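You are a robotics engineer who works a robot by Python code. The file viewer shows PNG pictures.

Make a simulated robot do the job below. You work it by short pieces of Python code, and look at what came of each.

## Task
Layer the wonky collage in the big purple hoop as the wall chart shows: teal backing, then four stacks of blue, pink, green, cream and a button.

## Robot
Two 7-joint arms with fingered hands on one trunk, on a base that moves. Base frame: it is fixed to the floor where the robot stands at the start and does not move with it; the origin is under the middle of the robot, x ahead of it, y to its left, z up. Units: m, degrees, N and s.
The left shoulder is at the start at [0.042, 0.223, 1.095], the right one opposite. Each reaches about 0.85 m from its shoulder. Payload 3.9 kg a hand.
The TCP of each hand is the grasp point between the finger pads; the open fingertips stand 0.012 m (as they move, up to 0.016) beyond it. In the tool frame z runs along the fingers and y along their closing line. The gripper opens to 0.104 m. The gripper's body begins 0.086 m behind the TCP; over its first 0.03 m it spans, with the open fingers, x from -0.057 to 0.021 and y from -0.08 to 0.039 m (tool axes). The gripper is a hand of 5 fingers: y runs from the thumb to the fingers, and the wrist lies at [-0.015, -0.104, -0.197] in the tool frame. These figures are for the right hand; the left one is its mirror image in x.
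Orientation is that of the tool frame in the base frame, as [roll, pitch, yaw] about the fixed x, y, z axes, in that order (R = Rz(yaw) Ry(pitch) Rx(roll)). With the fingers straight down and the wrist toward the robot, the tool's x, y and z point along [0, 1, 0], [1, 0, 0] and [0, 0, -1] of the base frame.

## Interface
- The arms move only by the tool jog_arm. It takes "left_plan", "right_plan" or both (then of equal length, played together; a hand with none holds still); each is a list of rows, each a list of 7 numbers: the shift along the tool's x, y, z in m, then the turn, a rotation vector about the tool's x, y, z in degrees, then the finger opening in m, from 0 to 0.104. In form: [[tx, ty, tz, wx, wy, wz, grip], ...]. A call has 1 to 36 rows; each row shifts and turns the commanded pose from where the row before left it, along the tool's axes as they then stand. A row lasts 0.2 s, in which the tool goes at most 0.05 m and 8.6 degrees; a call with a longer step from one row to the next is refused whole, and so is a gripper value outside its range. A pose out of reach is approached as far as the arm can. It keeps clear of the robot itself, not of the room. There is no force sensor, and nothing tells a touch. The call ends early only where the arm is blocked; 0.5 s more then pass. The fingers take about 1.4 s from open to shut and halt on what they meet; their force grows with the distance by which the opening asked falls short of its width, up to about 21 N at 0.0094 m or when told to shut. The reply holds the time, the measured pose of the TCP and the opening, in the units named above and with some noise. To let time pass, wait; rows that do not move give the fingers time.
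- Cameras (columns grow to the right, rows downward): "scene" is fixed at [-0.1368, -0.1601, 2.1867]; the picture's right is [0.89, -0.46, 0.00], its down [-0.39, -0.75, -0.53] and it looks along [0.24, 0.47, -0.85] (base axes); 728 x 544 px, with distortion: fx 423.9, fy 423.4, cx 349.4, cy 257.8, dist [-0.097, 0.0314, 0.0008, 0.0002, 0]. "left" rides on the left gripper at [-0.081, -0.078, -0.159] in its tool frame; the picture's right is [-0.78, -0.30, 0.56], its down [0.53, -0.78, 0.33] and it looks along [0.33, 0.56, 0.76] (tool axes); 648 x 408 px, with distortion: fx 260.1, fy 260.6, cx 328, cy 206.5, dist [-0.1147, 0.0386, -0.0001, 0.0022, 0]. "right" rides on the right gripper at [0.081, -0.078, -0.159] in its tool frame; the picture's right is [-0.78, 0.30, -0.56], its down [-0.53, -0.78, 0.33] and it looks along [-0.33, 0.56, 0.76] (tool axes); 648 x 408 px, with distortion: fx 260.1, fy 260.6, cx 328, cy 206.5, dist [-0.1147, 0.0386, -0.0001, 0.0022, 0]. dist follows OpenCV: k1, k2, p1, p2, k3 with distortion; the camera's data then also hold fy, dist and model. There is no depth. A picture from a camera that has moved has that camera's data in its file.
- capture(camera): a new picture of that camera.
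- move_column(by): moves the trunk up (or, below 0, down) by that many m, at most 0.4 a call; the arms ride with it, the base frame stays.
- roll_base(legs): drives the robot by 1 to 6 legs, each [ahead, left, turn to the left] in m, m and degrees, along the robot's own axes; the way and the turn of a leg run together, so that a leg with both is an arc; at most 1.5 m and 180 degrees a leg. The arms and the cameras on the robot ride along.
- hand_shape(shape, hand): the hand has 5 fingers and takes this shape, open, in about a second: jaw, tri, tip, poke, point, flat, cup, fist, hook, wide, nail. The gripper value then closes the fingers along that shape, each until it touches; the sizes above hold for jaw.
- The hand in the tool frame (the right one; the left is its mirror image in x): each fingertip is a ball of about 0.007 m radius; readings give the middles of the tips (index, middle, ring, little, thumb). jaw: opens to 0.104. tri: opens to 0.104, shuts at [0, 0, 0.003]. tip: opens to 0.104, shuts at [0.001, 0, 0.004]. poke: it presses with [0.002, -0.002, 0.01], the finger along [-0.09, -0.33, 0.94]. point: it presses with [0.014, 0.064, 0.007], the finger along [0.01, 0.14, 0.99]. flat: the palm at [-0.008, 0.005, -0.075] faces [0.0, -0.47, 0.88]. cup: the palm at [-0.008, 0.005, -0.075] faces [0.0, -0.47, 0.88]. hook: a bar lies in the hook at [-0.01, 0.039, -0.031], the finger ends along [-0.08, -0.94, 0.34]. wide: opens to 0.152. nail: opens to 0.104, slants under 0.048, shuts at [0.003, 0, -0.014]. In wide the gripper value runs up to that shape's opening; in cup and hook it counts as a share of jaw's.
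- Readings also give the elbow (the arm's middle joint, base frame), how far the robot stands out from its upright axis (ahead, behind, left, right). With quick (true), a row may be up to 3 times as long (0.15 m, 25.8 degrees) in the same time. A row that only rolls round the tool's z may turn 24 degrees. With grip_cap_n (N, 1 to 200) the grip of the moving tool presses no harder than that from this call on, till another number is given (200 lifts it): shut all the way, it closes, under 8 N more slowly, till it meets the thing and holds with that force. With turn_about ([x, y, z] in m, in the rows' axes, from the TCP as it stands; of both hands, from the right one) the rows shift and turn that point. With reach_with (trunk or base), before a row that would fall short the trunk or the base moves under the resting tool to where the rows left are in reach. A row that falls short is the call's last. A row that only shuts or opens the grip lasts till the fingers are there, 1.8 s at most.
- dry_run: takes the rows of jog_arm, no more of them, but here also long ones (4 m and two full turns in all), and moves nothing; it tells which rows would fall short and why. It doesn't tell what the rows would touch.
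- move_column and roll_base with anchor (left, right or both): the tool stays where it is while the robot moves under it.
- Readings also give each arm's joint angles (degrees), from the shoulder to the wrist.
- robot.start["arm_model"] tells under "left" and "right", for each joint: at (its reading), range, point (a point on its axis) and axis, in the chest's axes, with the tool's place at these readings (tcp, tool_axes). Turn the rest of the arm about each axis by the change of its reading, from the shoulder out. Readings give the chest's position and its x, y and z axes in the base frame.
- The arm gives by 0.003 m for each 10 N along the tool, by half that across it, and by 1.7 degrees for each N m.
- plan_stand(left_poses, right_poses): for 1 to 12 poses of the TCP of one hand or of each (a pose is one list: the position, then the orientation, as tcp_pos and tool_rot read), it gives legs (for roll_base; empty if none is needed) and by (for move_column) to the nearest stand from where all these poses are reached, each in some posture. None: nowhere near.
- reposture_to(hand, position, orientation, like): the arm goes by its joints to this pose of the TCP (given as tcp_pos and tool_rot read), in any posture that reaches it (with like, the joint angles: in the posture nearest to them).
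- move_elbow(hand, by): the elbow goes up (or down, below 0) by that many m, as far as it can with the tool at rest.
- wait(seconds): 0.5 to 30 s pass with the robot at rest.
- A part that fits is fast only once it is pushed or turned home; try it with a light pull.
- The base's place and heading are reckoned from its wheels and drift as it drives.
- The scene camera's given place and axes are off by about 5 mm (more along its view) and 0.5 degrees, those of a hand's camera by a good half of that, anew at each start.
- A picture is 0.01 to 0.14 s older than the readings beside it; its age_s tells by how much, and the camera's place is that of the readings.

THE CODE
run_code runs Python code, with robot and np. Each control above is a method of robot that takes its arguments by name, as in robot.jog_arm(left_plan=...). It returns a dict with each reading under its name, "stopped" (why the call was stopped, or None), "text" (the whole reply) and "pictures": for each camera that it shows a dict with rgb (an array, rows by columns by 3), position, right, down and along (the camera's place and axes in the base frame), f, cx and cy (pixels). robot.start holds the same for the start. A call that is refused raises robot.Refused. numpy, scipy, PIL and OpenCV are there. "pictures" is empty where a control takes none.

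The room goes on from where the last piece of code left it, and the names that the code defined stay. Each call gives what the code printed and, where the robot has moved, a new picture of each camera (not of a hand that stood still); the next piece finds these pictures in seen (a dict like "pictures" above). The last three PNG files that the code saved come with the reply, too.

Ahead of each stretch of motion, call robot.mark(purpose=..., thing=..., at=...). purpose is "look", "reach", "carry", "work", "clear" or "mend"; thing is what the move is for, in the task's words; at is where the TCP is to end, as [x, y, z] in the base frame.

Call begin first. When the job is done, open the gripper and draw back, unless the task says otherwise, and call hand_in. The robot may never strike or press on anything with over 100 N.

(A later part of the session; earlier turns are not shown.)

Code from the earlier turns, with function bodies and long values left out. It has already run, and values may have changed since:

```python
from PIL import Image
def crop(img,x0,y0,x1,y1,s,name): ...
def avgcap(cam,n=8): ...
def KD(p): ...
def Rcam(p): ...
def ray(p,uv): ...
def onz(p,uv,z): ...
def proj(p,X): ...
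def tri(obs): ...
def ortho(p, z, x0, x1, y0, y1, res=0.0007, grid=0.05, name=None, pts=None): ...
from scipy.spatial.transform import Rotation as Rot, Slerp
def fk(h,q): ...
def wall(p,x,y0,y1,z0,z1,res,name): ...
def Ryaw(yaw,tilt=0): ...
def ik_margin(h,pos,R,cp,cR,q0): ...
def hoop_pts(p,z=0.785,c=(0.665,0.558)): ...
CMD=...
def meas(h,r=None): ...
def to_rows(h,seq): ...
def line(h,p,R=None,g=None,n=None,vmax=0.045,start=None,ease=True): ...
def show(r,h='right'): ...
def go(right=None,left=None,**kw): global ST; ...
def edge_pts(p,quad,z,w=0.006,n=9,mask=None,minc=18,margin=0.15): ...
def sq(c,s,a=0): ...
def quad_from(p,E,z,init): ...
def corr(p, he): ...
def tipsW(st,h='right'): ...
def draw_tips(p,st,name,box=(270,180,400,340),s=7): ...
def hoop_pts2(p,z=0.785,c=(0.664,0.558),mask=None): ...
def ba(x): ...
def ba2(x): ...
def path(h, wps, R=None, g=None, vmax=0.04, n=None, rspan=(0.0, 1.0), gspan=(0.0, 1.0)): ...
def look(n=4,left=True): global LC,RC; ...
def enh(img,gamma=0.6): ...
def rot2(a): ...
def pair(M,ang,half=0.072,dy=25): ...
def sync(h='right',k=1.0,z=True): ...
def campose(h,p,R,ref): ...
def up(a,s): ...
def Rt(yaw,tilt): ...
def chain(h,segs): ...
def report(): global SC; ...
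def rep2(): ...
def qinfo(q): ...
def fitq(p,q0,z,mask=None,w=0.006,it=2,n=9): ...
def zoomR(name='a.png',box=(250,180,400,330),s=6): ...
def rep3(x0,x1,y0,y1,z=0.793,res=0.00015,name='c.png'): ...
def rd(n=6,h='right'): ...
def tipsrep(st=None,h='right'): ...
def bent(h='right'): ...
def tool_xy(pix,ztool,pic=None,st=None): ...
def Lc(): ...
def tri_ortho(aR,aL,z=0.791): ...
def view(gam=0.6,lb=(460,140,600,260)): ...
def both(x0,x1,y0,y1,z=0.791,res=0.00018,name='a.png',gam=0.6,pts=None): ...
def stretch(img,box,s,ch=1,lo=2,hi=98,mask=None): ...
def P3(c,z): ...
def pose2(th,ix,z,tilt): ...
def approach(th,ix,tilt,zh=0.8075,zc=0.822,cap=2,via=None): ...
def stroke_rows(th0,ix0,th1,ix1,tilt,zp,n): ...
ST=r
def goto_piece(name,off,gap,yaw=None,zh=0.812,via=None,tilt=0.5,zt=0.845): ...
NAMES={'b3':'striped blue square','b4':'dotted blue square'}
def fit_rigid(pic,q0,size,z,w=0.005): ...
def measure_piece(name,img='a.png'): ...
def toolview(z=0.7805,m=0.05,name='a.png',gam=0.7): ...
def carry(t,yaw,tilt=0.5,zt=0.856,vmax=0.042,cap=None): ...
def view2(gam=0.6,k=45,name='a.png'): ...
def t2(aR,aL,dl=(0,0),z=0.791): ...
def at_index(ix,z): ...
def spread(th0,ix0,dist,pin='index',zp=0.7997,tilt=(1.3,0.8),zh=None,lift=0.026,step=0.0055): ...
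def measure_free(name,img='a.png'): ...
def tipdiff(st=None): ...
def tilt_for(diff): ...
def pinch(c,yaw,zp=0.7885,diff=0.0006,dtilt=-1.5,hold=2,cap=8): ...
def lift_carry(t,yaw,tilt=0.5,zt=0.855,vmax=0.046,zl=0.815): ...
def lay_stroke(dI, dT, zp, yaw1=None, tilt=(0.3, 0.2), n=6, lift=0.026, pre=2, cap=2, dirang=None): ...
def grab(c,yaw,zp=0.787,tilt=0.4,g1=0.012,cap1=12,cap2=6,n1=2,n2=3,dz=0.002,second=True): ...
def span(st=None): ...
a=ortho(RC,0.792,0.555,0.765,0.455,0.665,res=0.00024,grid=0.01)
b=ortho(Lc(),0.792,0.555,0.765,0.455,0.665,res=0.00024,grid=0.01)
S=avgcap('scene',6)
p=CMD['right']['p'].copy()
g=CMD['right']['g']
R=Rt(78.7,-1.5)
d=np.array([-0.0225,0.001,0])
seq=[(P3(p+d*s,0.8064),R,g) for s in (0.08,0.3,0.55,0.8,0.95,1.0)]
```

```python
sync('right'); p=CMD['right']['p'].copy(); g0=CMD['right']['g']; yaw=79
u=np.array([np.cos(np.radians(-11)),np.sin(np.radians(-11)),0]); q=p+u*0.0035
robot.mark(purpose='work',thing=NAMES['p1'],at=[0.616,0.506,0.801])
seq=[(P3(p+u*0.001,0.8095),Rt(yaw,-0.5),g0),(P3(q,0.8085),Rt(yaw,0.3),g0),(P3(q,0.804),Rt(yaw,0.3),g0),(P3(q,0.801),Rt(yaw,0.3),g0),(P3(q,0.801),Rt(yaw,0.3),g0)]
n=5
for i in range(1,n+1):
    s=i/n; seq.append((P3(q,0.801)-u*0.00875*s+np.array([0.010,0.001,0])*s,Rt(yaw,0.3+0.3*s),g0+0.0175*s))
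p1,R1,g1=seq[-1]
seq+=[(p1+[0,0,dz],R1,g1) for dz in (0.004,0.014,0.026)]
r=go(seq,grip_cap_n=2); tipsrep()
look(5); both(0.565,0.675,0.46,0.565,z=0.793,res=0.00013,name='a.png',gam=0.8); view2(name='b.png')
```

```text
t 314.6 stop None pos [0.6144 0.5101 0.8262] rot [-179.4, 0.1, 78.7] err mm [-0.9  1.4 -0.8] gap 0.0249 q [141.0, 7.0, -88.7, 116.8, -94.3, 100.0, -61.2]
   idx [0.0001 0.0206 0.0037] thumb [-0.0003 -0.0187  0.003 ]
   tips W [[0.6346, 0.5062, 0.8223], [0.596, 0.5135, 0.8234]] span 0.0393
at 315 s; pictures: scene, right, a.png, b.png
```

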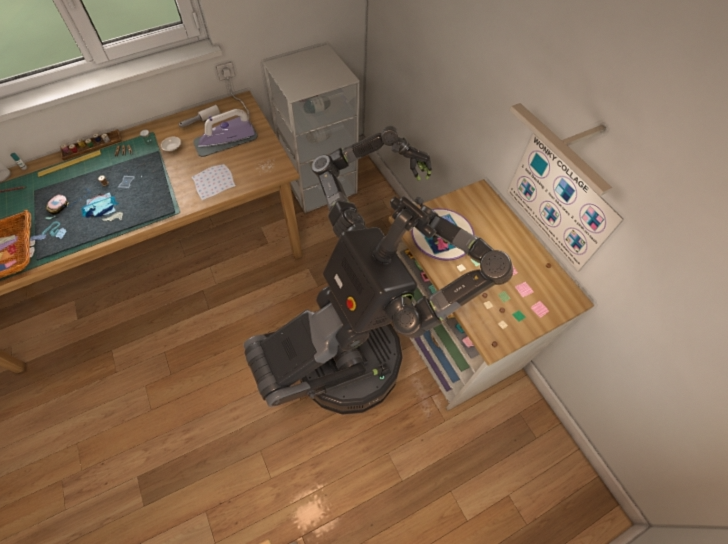

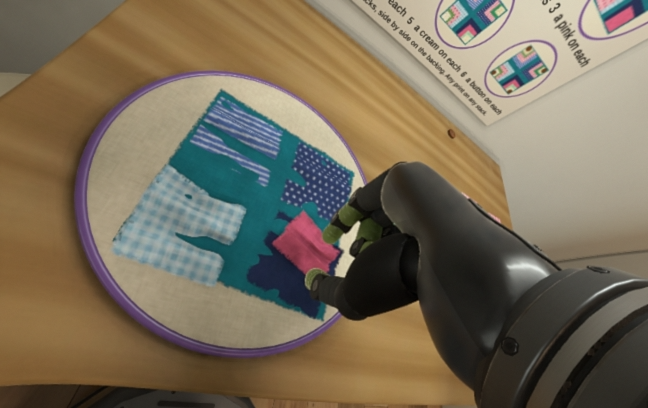

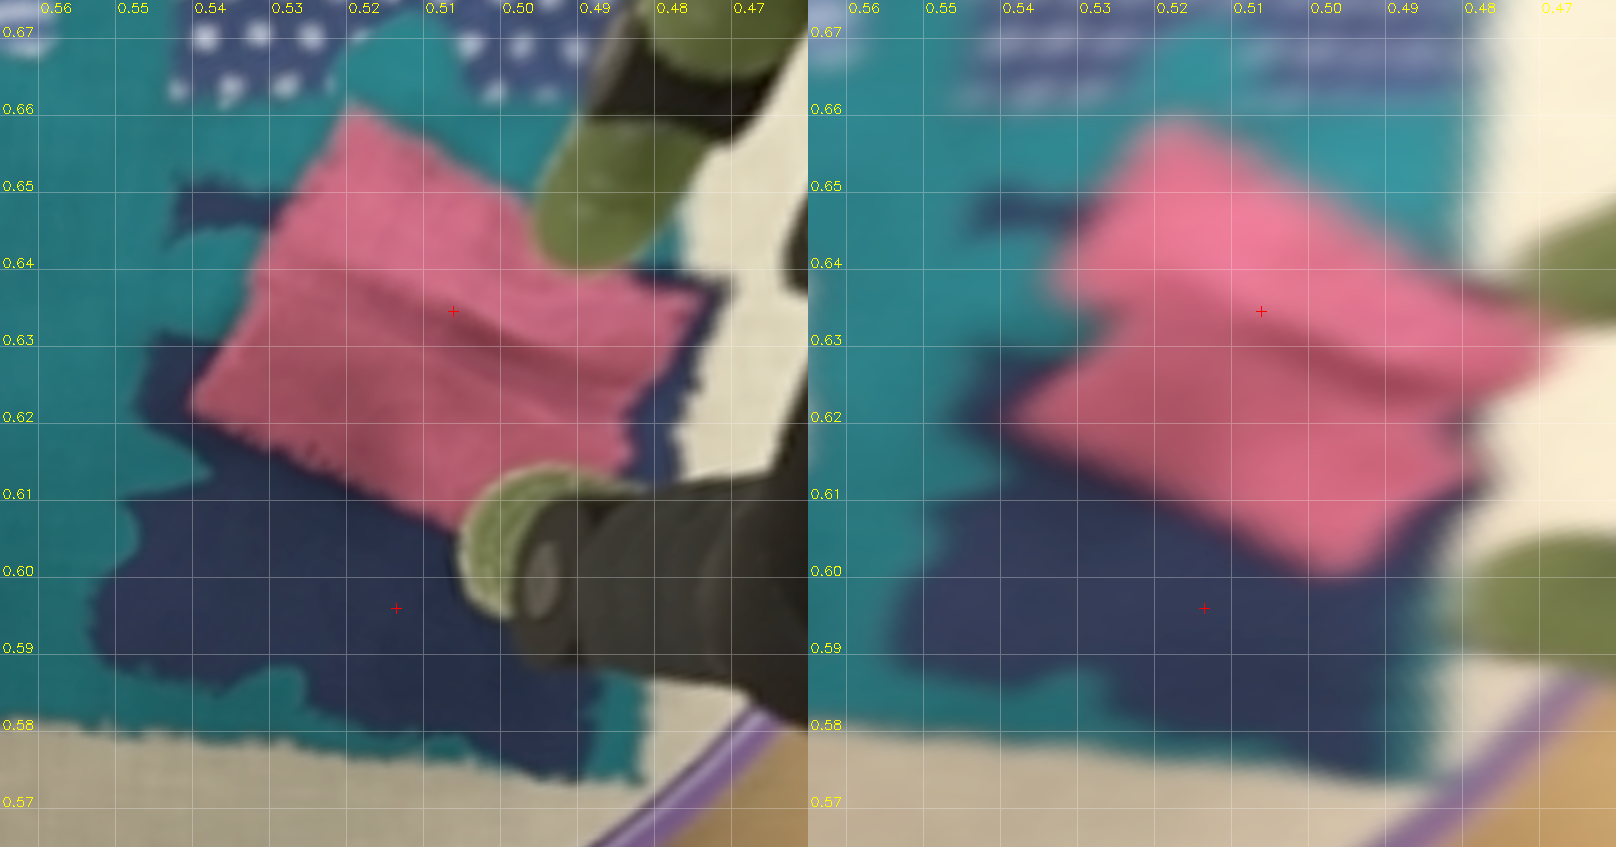

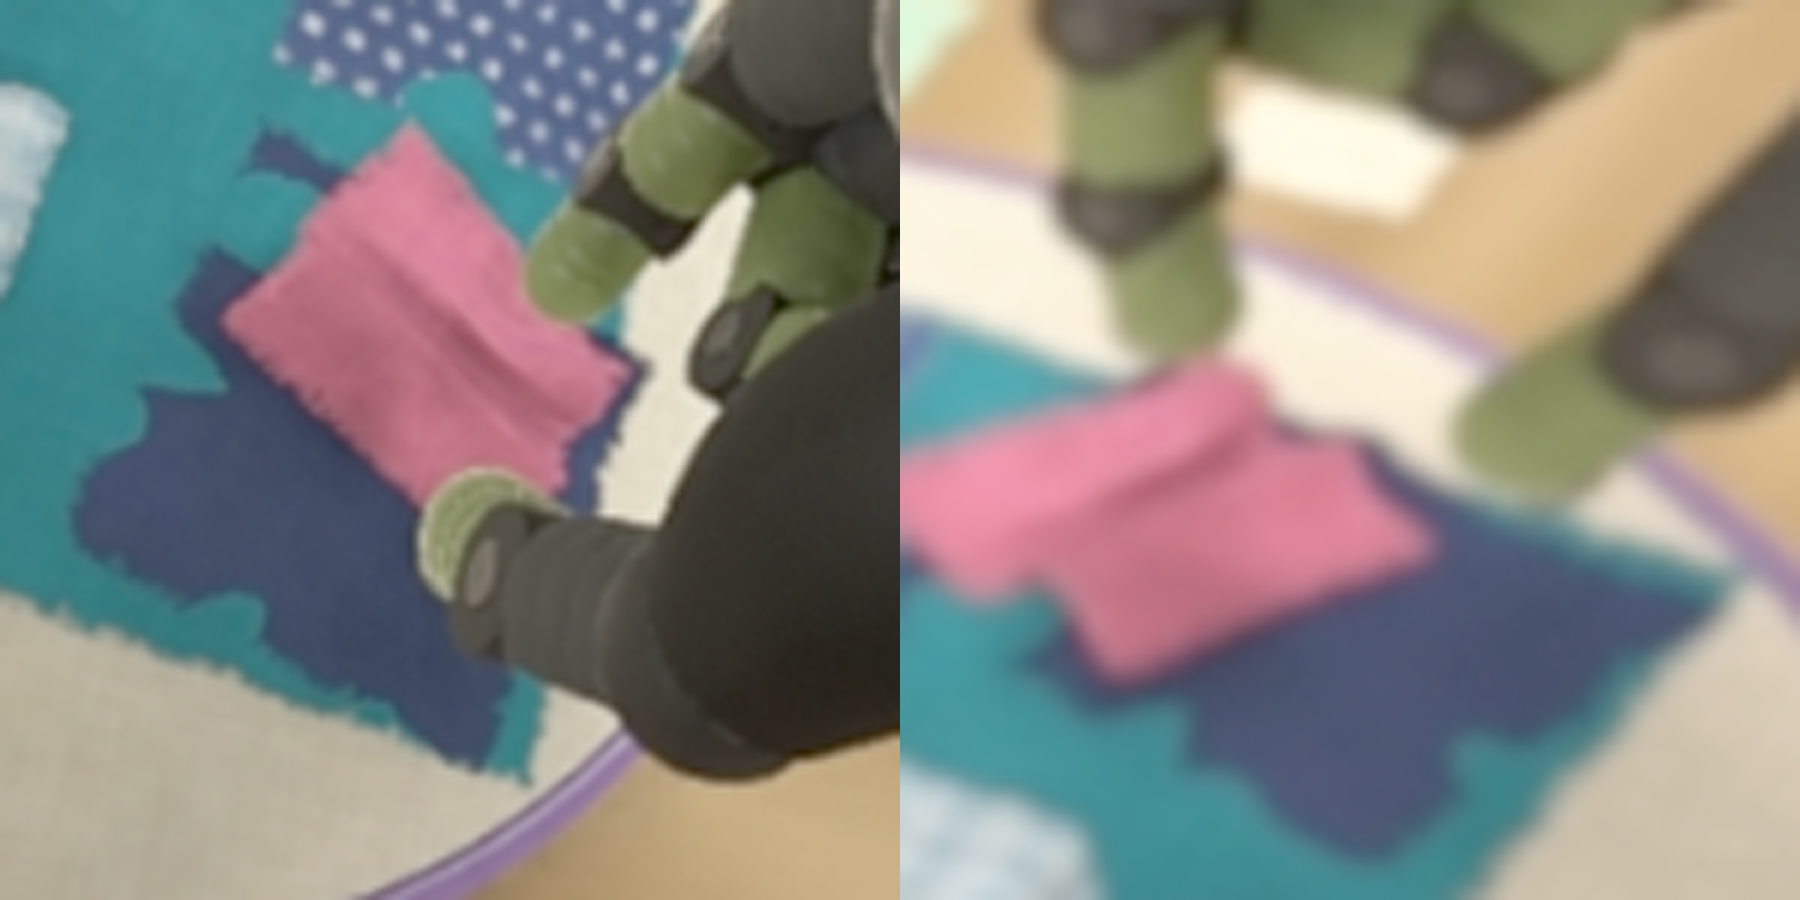

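```python
robot.mark(purpose='mend',thing=NAMES['p1'],at=[0.6085,0.5105,0.8055])
sync('right')
approach((0.6195,0.5125),(0.6398,0.5020),-0.2,zh=0.8060,zc=0.818,cap=8)
look(3); both(0.585,0.675,0.465,0.555,z=0.793,res=0.00012,name='a.png',gam=0.8); view2(name='b.png')
```

```text
t 316.0 stop None pos [0.6327 0.5066 0.807 ] rot [179.6, 0.1, 62.4] err mm [ 3.  -0.6  1. ] gap 0.0081 q [144.6, 2.4, -95.9, 111.1, -89.3, 100.6, -48.1]
   idx [0.0011 0.0109 0.0046] thumb [-0.0001 -0.0133  0.0033]
   tips W [[0.6429, 0.5025, 0.8025], [0.6209, 0.5127, 0.8036]] span 0.0243
at 316 s; pictures: scene, right, a.png, b.png
```

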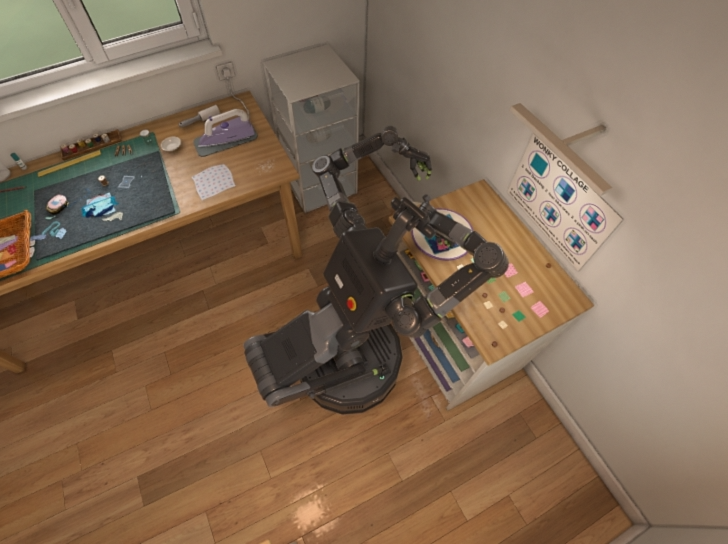

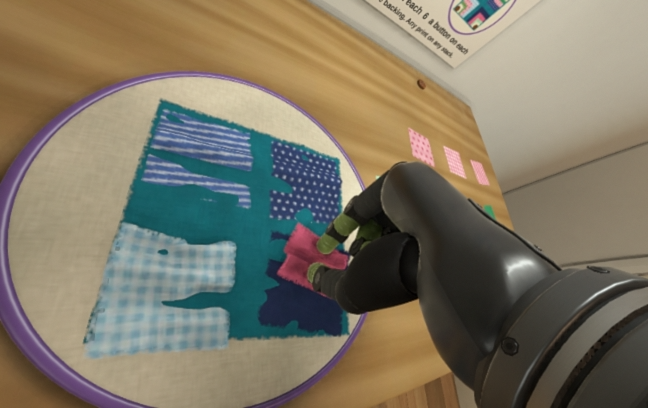

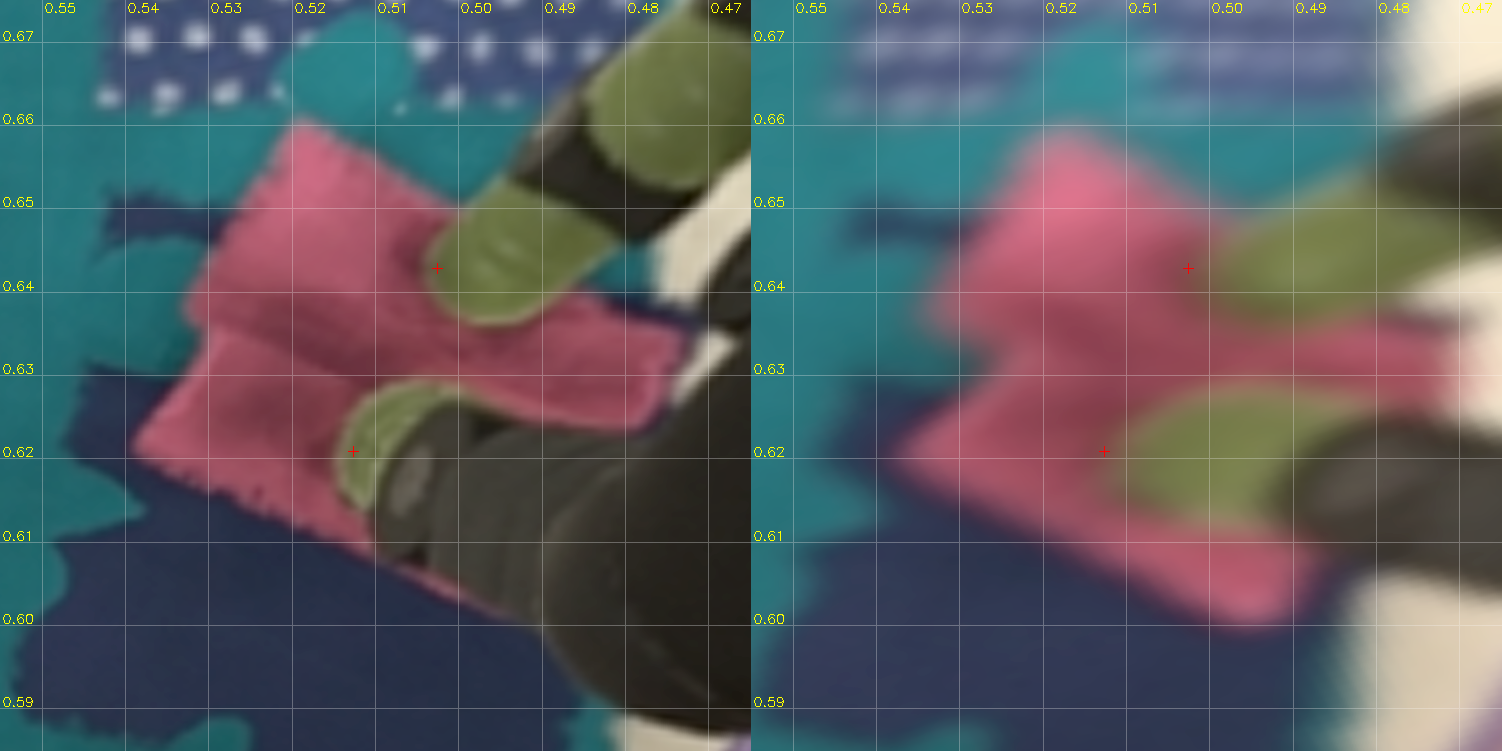

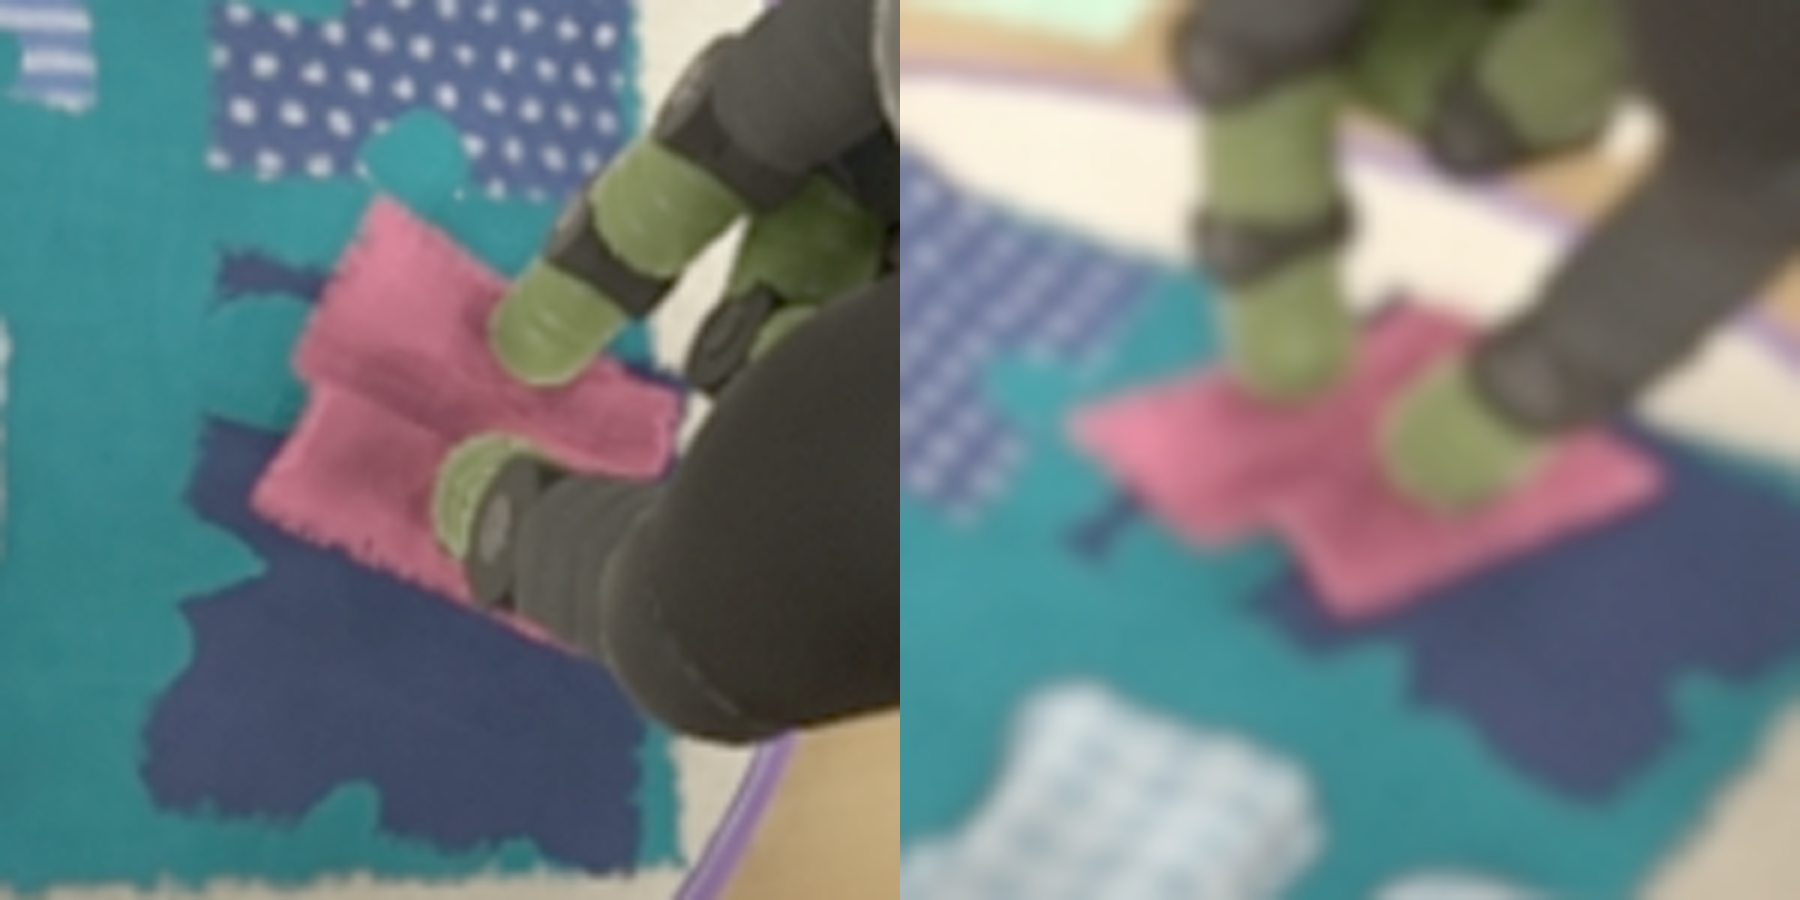

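```python
sync('right'); p=CMD['right']['p'].copy(); g=CMD['right']['g']; y0=62.4; y1=78; t=np.array([0.6118,0.5105,0])
z=0.8055
seq=[(P3(p,z),Rt(y0,-0.6),g)]+[(P3(p+(t-p)*s,z),Rt(y0+(y1-y0)*s,-0.6),g) for s in (0.08,0.3,0.55,0.8,0.95,1.0)]
r=go(seq); tipsrep()
look(4); both(0.565,0.665,0.465,0.565,z=0.793,res=0.00012,name='a.png',gam=0.8); view2(name='b.png')
```

```text
t 317.8 stop None pos [0.608  0.5113 0.8064] rot [179.6, 0.2, 78.1] err mm [-3.8  0.8  0.9] gap 0.0081 q [144.4, 5.5, -93.2, 119.1, -93.7, 96.1, -56.6]
   idx [0.0011 0.0109 0.0046] thumb [-0.0001 -0.0133  0.0033]
   tips W [[0.6189, 0.5101, 0.8019], [0.595, 0.5139, 0.803]] span 0.0243
at 318 s; pictures: scene, right, a.png, b.png
```

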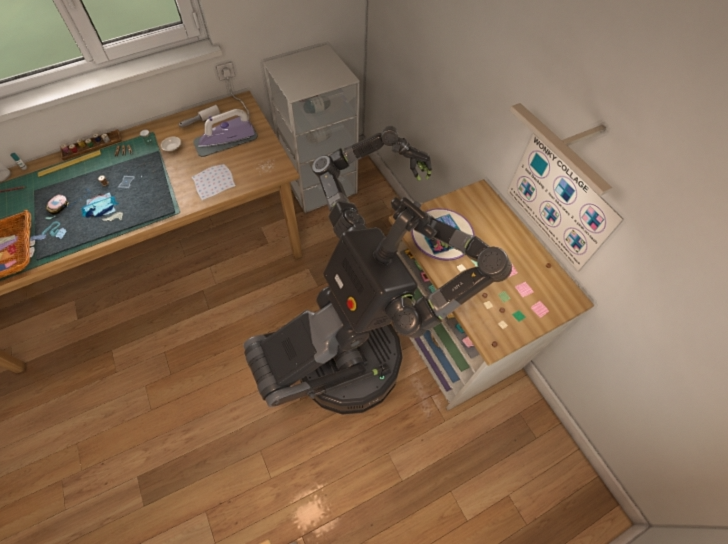

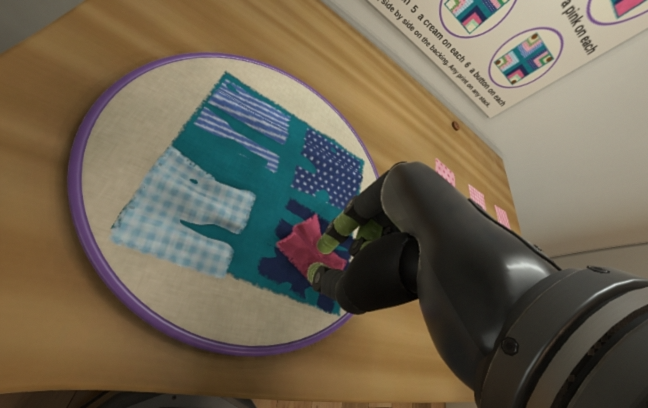

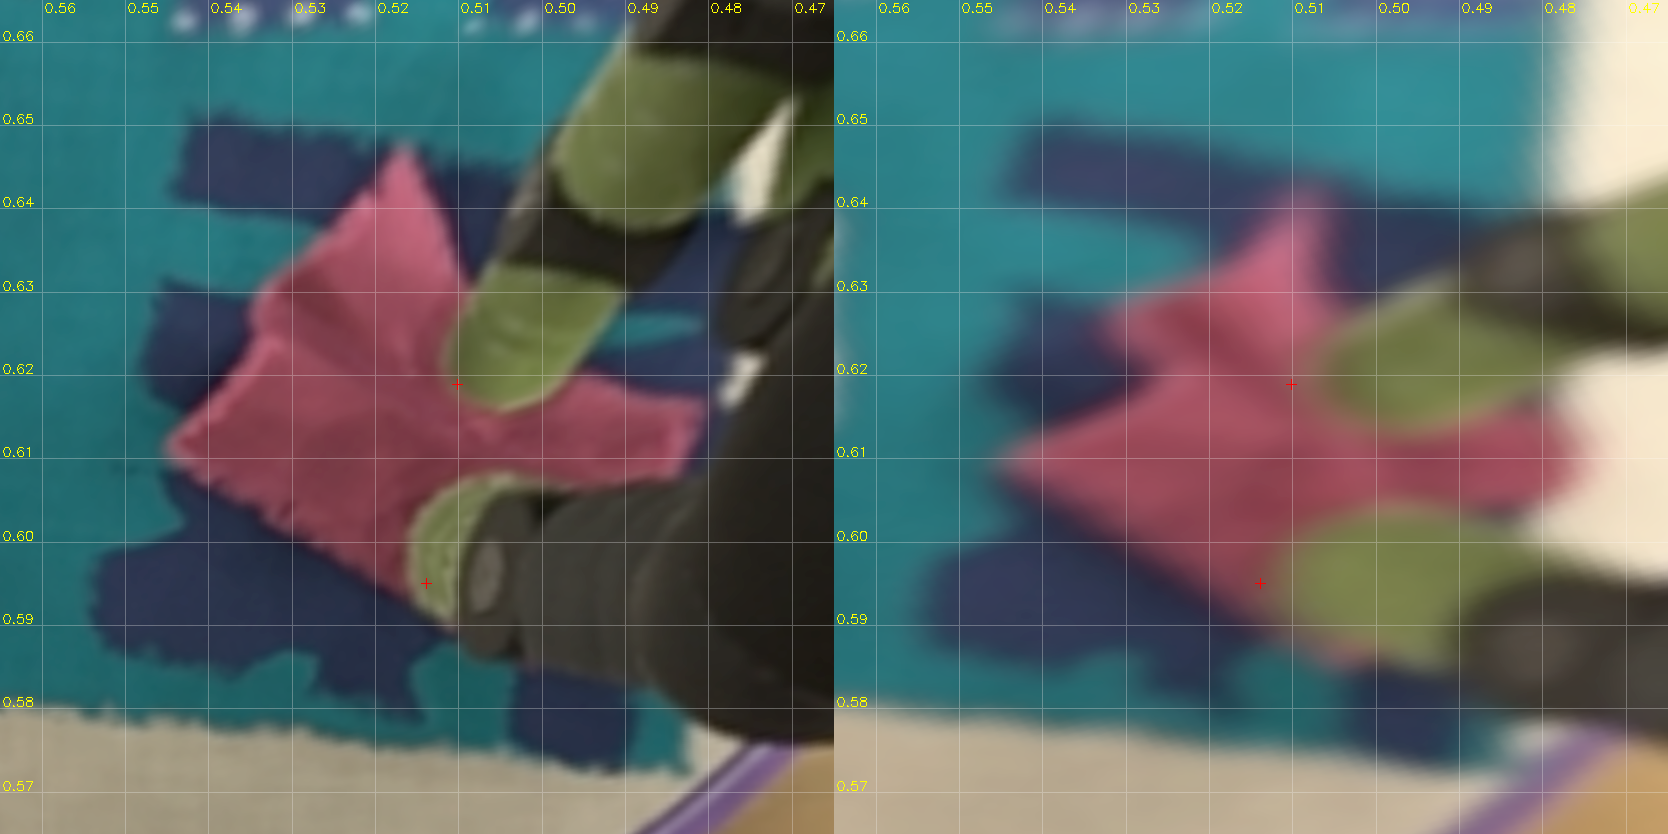

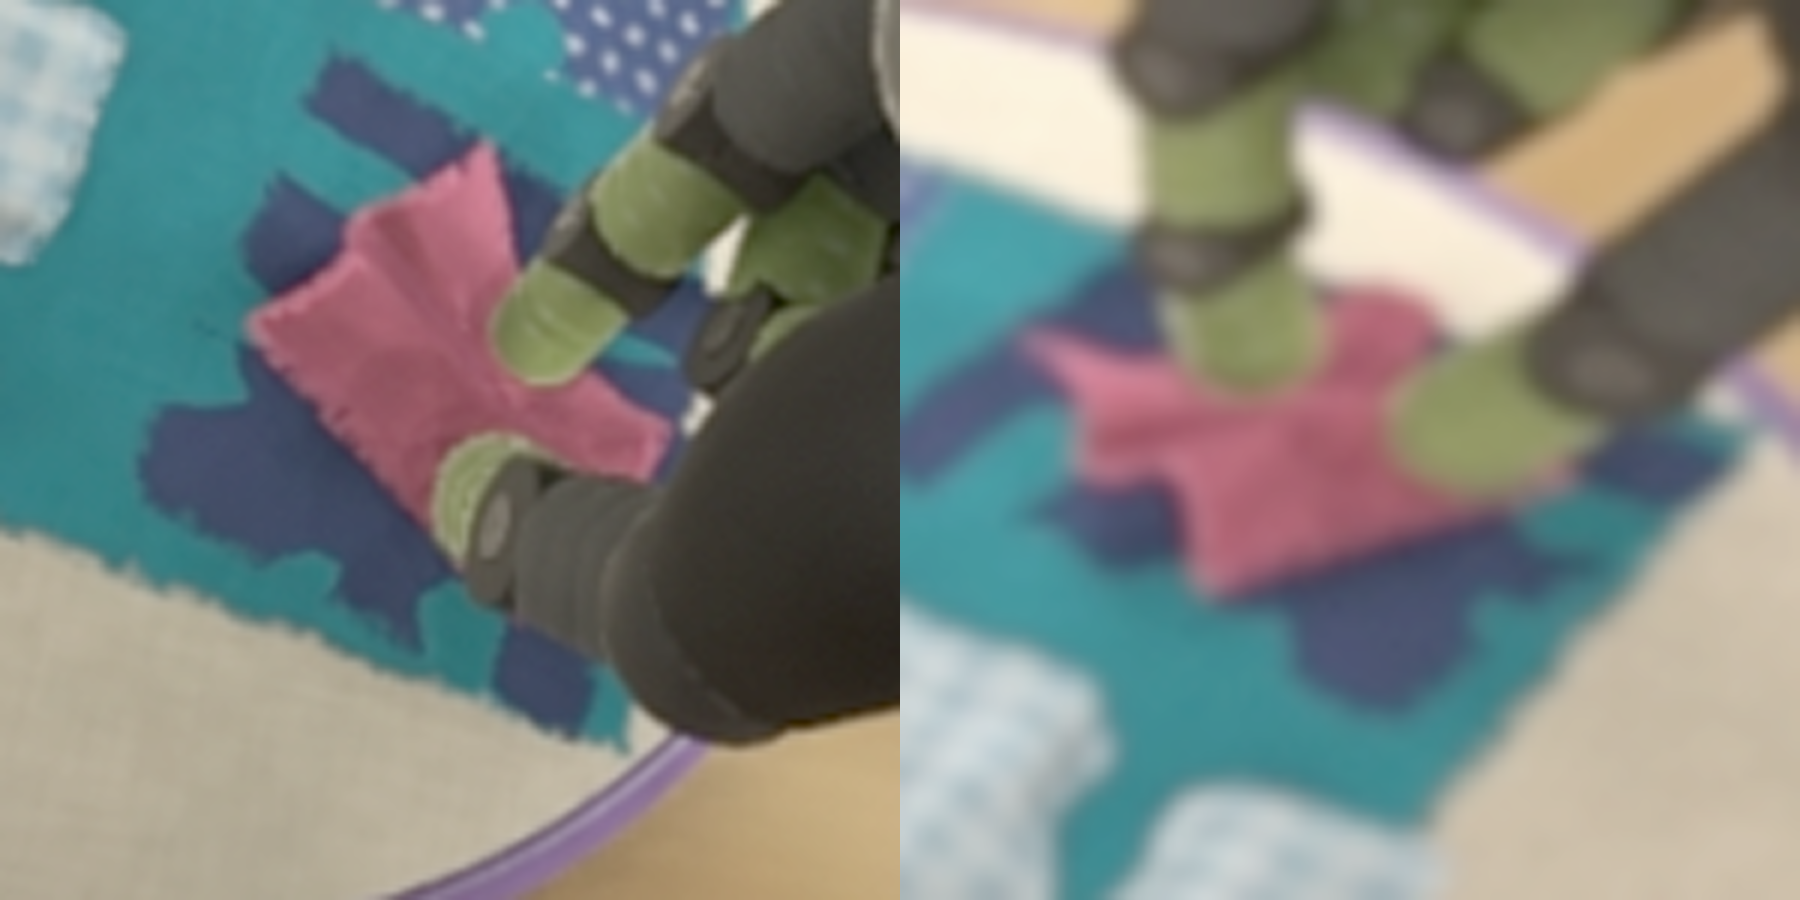

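```python
sync('right'); p=CMD['right']['p'].copy(); g=CMD['right']['g']
t=np.array([0.6135,0.5125,0.8125])
seq=[(p+[0,0,0.004],Rt(77,-0.6),g),(P3(p+(t-p)*0.3,0.8135),Rt(72,-0.6),g),(P3(p+(t-p)*0.7,0.814),Rt(65,-0.6),g),(t,Rt(61,-0.6),g)]
r=go(seq); tipsrep()
look(5); both(0.565,0.665,0.465,0.565,z=0.793,res=0.00012,name='a.png',gam=0.8); view2(name='b.png')
```

```text
t 319.1 stop None pos [0.6159 0.5112 0.8133] rot [179.7, -0.1, 61.3] err mm [ 2.4 -1.3  0.8] gap 0.0081 q [145.4, 1.0, -94.0, 111.8, -86.8, 102.4, -44.9]
   idx [0.0011 0.0109 0.0046] thumb [-0.0001 -0.0133  0.0033]
   tips W [[0.626, 0.5069, 0.8088], [0.6042, 0.5175, 0.8099]] span 0.0243
at 319 s; pictures: scene, right, a.png, b.png
```

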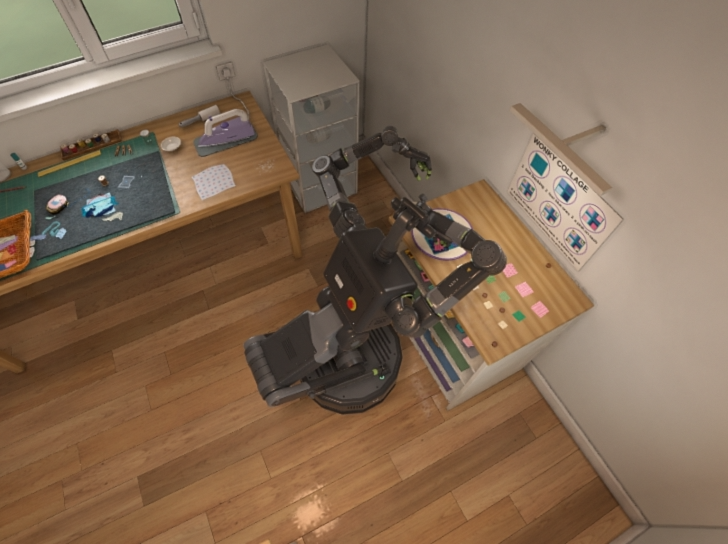

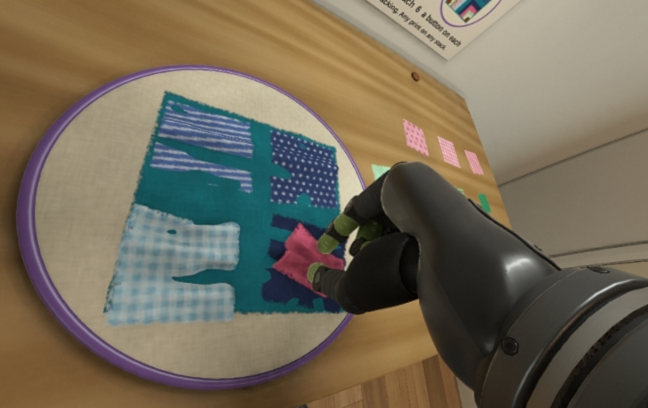

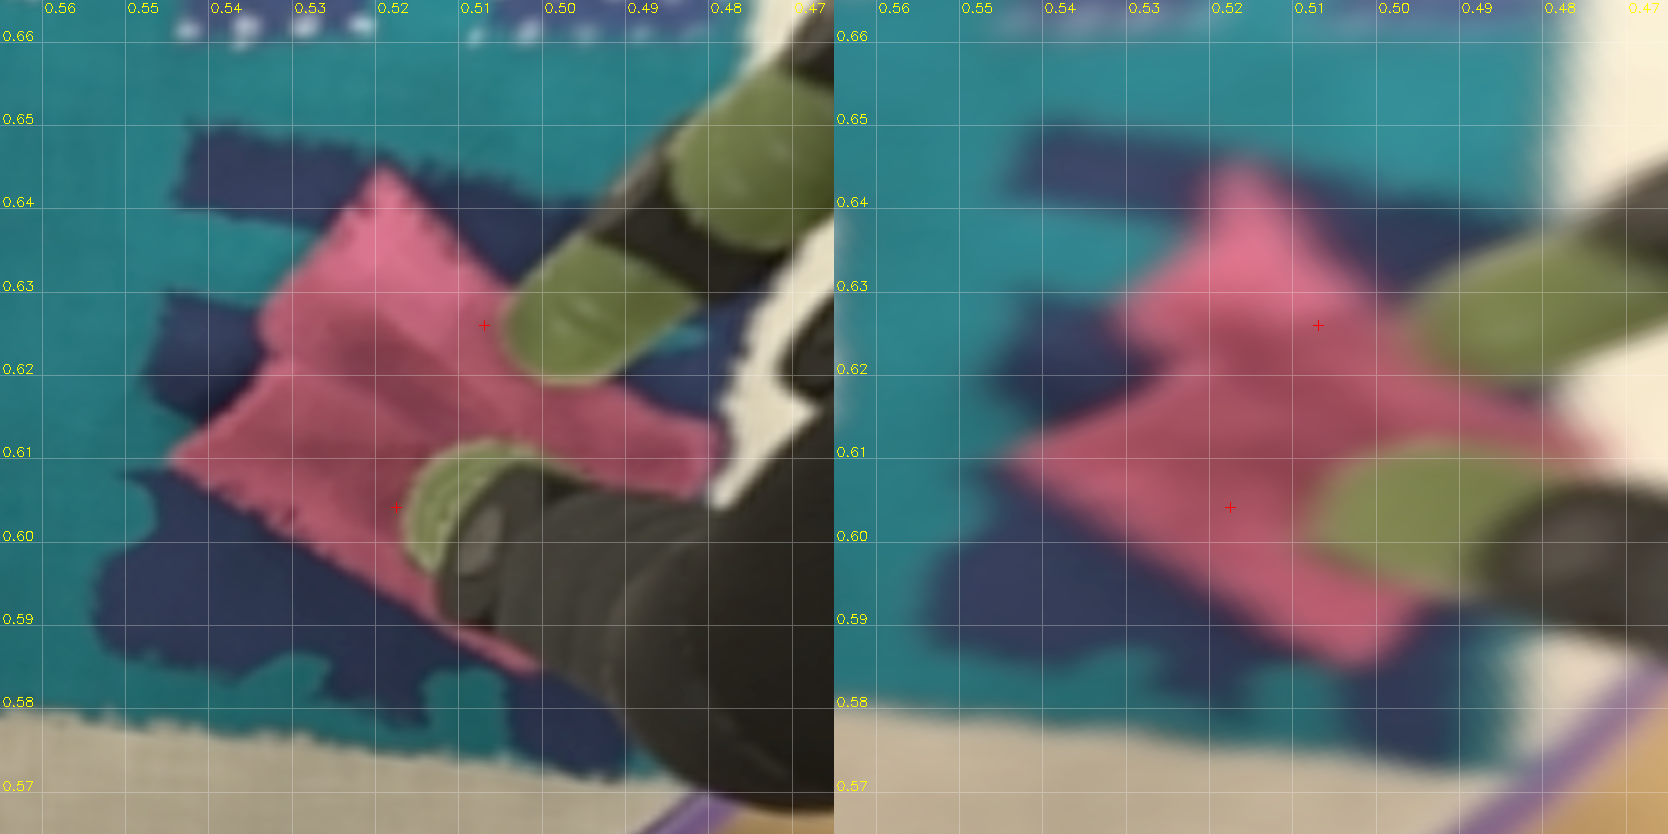

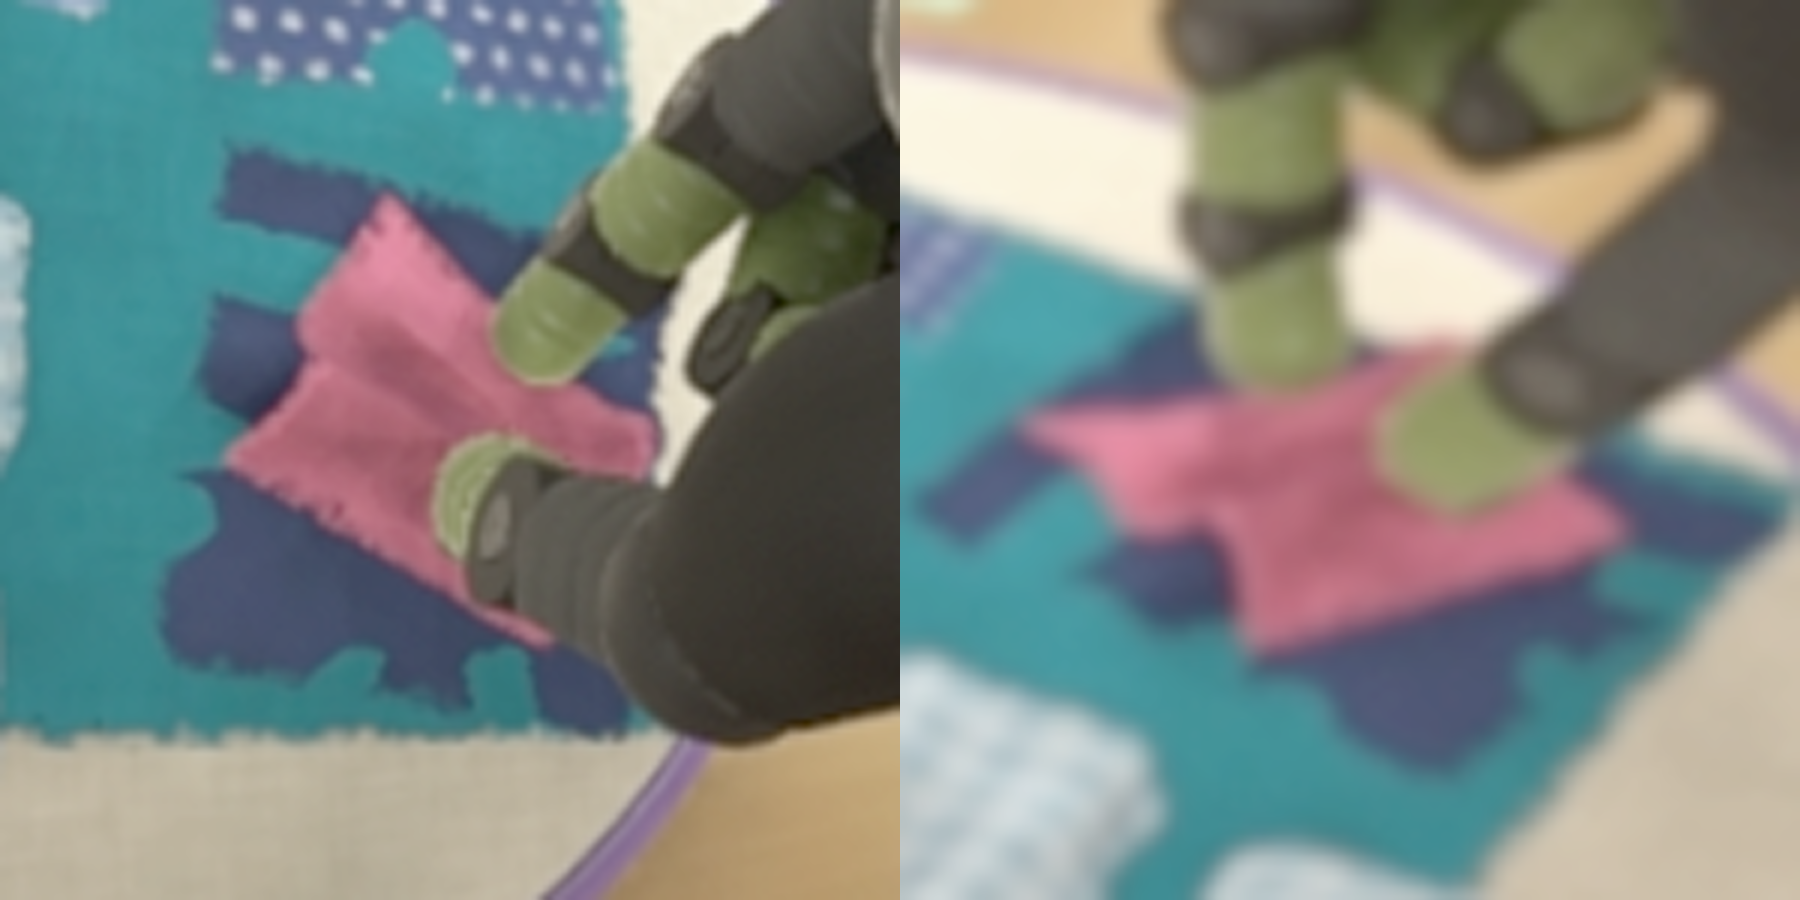

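```python
def stroke2(th0,ix0,th1,ix1,zp,tilt=(0,0),n=5,lift=0.026,zh=None,g0=None,pre=2,cap=2):
    # press at th0/ix0 and move the tips to th1/ix1; gap changes by the change of span
    sync('right'); th0,ix0,th1,ix1=[np.array(v,float) for v in (th0,ix0,th1,ix1)]
    F=np.array(ST['right_fingertips'])[[0,4]].mean(0)
    g0=CMD['right']['g'] if g0 is None else g0; z0=CMD['right']['p'][2]; s0=np.linalg.norm(ix0-th0)
    def ps(th,ix,z,t):
        a,b,_=pose2(th,ix,z,t); o=b@np.array([F[0],F[1],0]); return (a-np.r_[o[:2],0],b,g0+np.linalg.norm(ix-th)-s0)
    a,b,_=ps(th0,ix0,z0,tilt[0]); seq=[]
    if np.linalg.norm(a[:2]-CMD['right']['p'][:2])>0.0015 or np.degrees(np.linalg.norm(Rot.from_matrix(CMD['right']['R'].T@b).as_rotvec()))>3 or abs(g0-CMD['right']['g'])>1e-4:
        seq+=[(x,y,g0) for x,y,_ in line('right',a,b,g0,ease=False)]
        if abs(g0-CMD['right']['g'])>1e-4: seq.append((a-[0,0,0.001],b,g0))
    seq+=[ps(th0,ix0,z,tilt[0]) for z in [(z0+zp)/2]+[zp]*pre]
    for i in range(1,n+1):
        s=i/n; seq.append(ps(th0+(th1-th0)*s,ix0+(ix1-ix0)*s,zp,tilt[0]+(tilt[1]-tilt[0])*min(1,s*1.3)))
    p,R,g=seq[-1]
    if lift: seq+=[(p+[0,0,0.005],R,g),(p+[0,0,0.015],R,g),(p+[0,0,lift],R,g)]
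    print('gaps',[round(s[2],4) for s in seq])
    r=go(seq,grip_cap_n=cap); tipsrep(); return r
robot.mark(purpose='work',thing=NAMES['p1'],at=[0.611,0.511,0.7995])
print(CMD['right']['g'])
stroke2((0.6042,0.5180),(0.6215,0.5055),(0.5925,0.5146),(0.6315,0.5068),0.7995,tilt=(-2.0,0.4),n=5,g0=CMD['right']['g']-0.0032)
look(5); both(0.565,0.675,0.46,0.565,z=0.793,res=0.00013,name='a.png',gam=0.8); view2(name='b.png')
```

```text
0.009154758804240277
gaps [0.006, 0.006, np.float64(0.006), np.float64(0.006), np.float64(0.006), np.float64(0.0091), np.float64(0.0127), np.float64(0.0164), np.float64(0.0204), np.float64(0.0244), np.float64(0.0244), np.float64(0.0244), np.float64(0.0244)]
t 322.2 stop None pos [0.6117 0.512  0.8256] rot [-179.7, 0.0, 78.6] err mm [-1.4  2.   0.1] gap 0.026 q [145.0, 6.7, -91.7, 117.3, -92.2, 96.1, -59.9]
   idx [-0.0007  0.0208  0.0052] thumb [-0.0001 -0.0198  0.0031]
   tips W [[0.6319, 0.5072, 0.8203], [0.5923, 0.5158, 0.8226]] span 0.0407
at 322 s; pictures: scene, right, a.png, b.png
```

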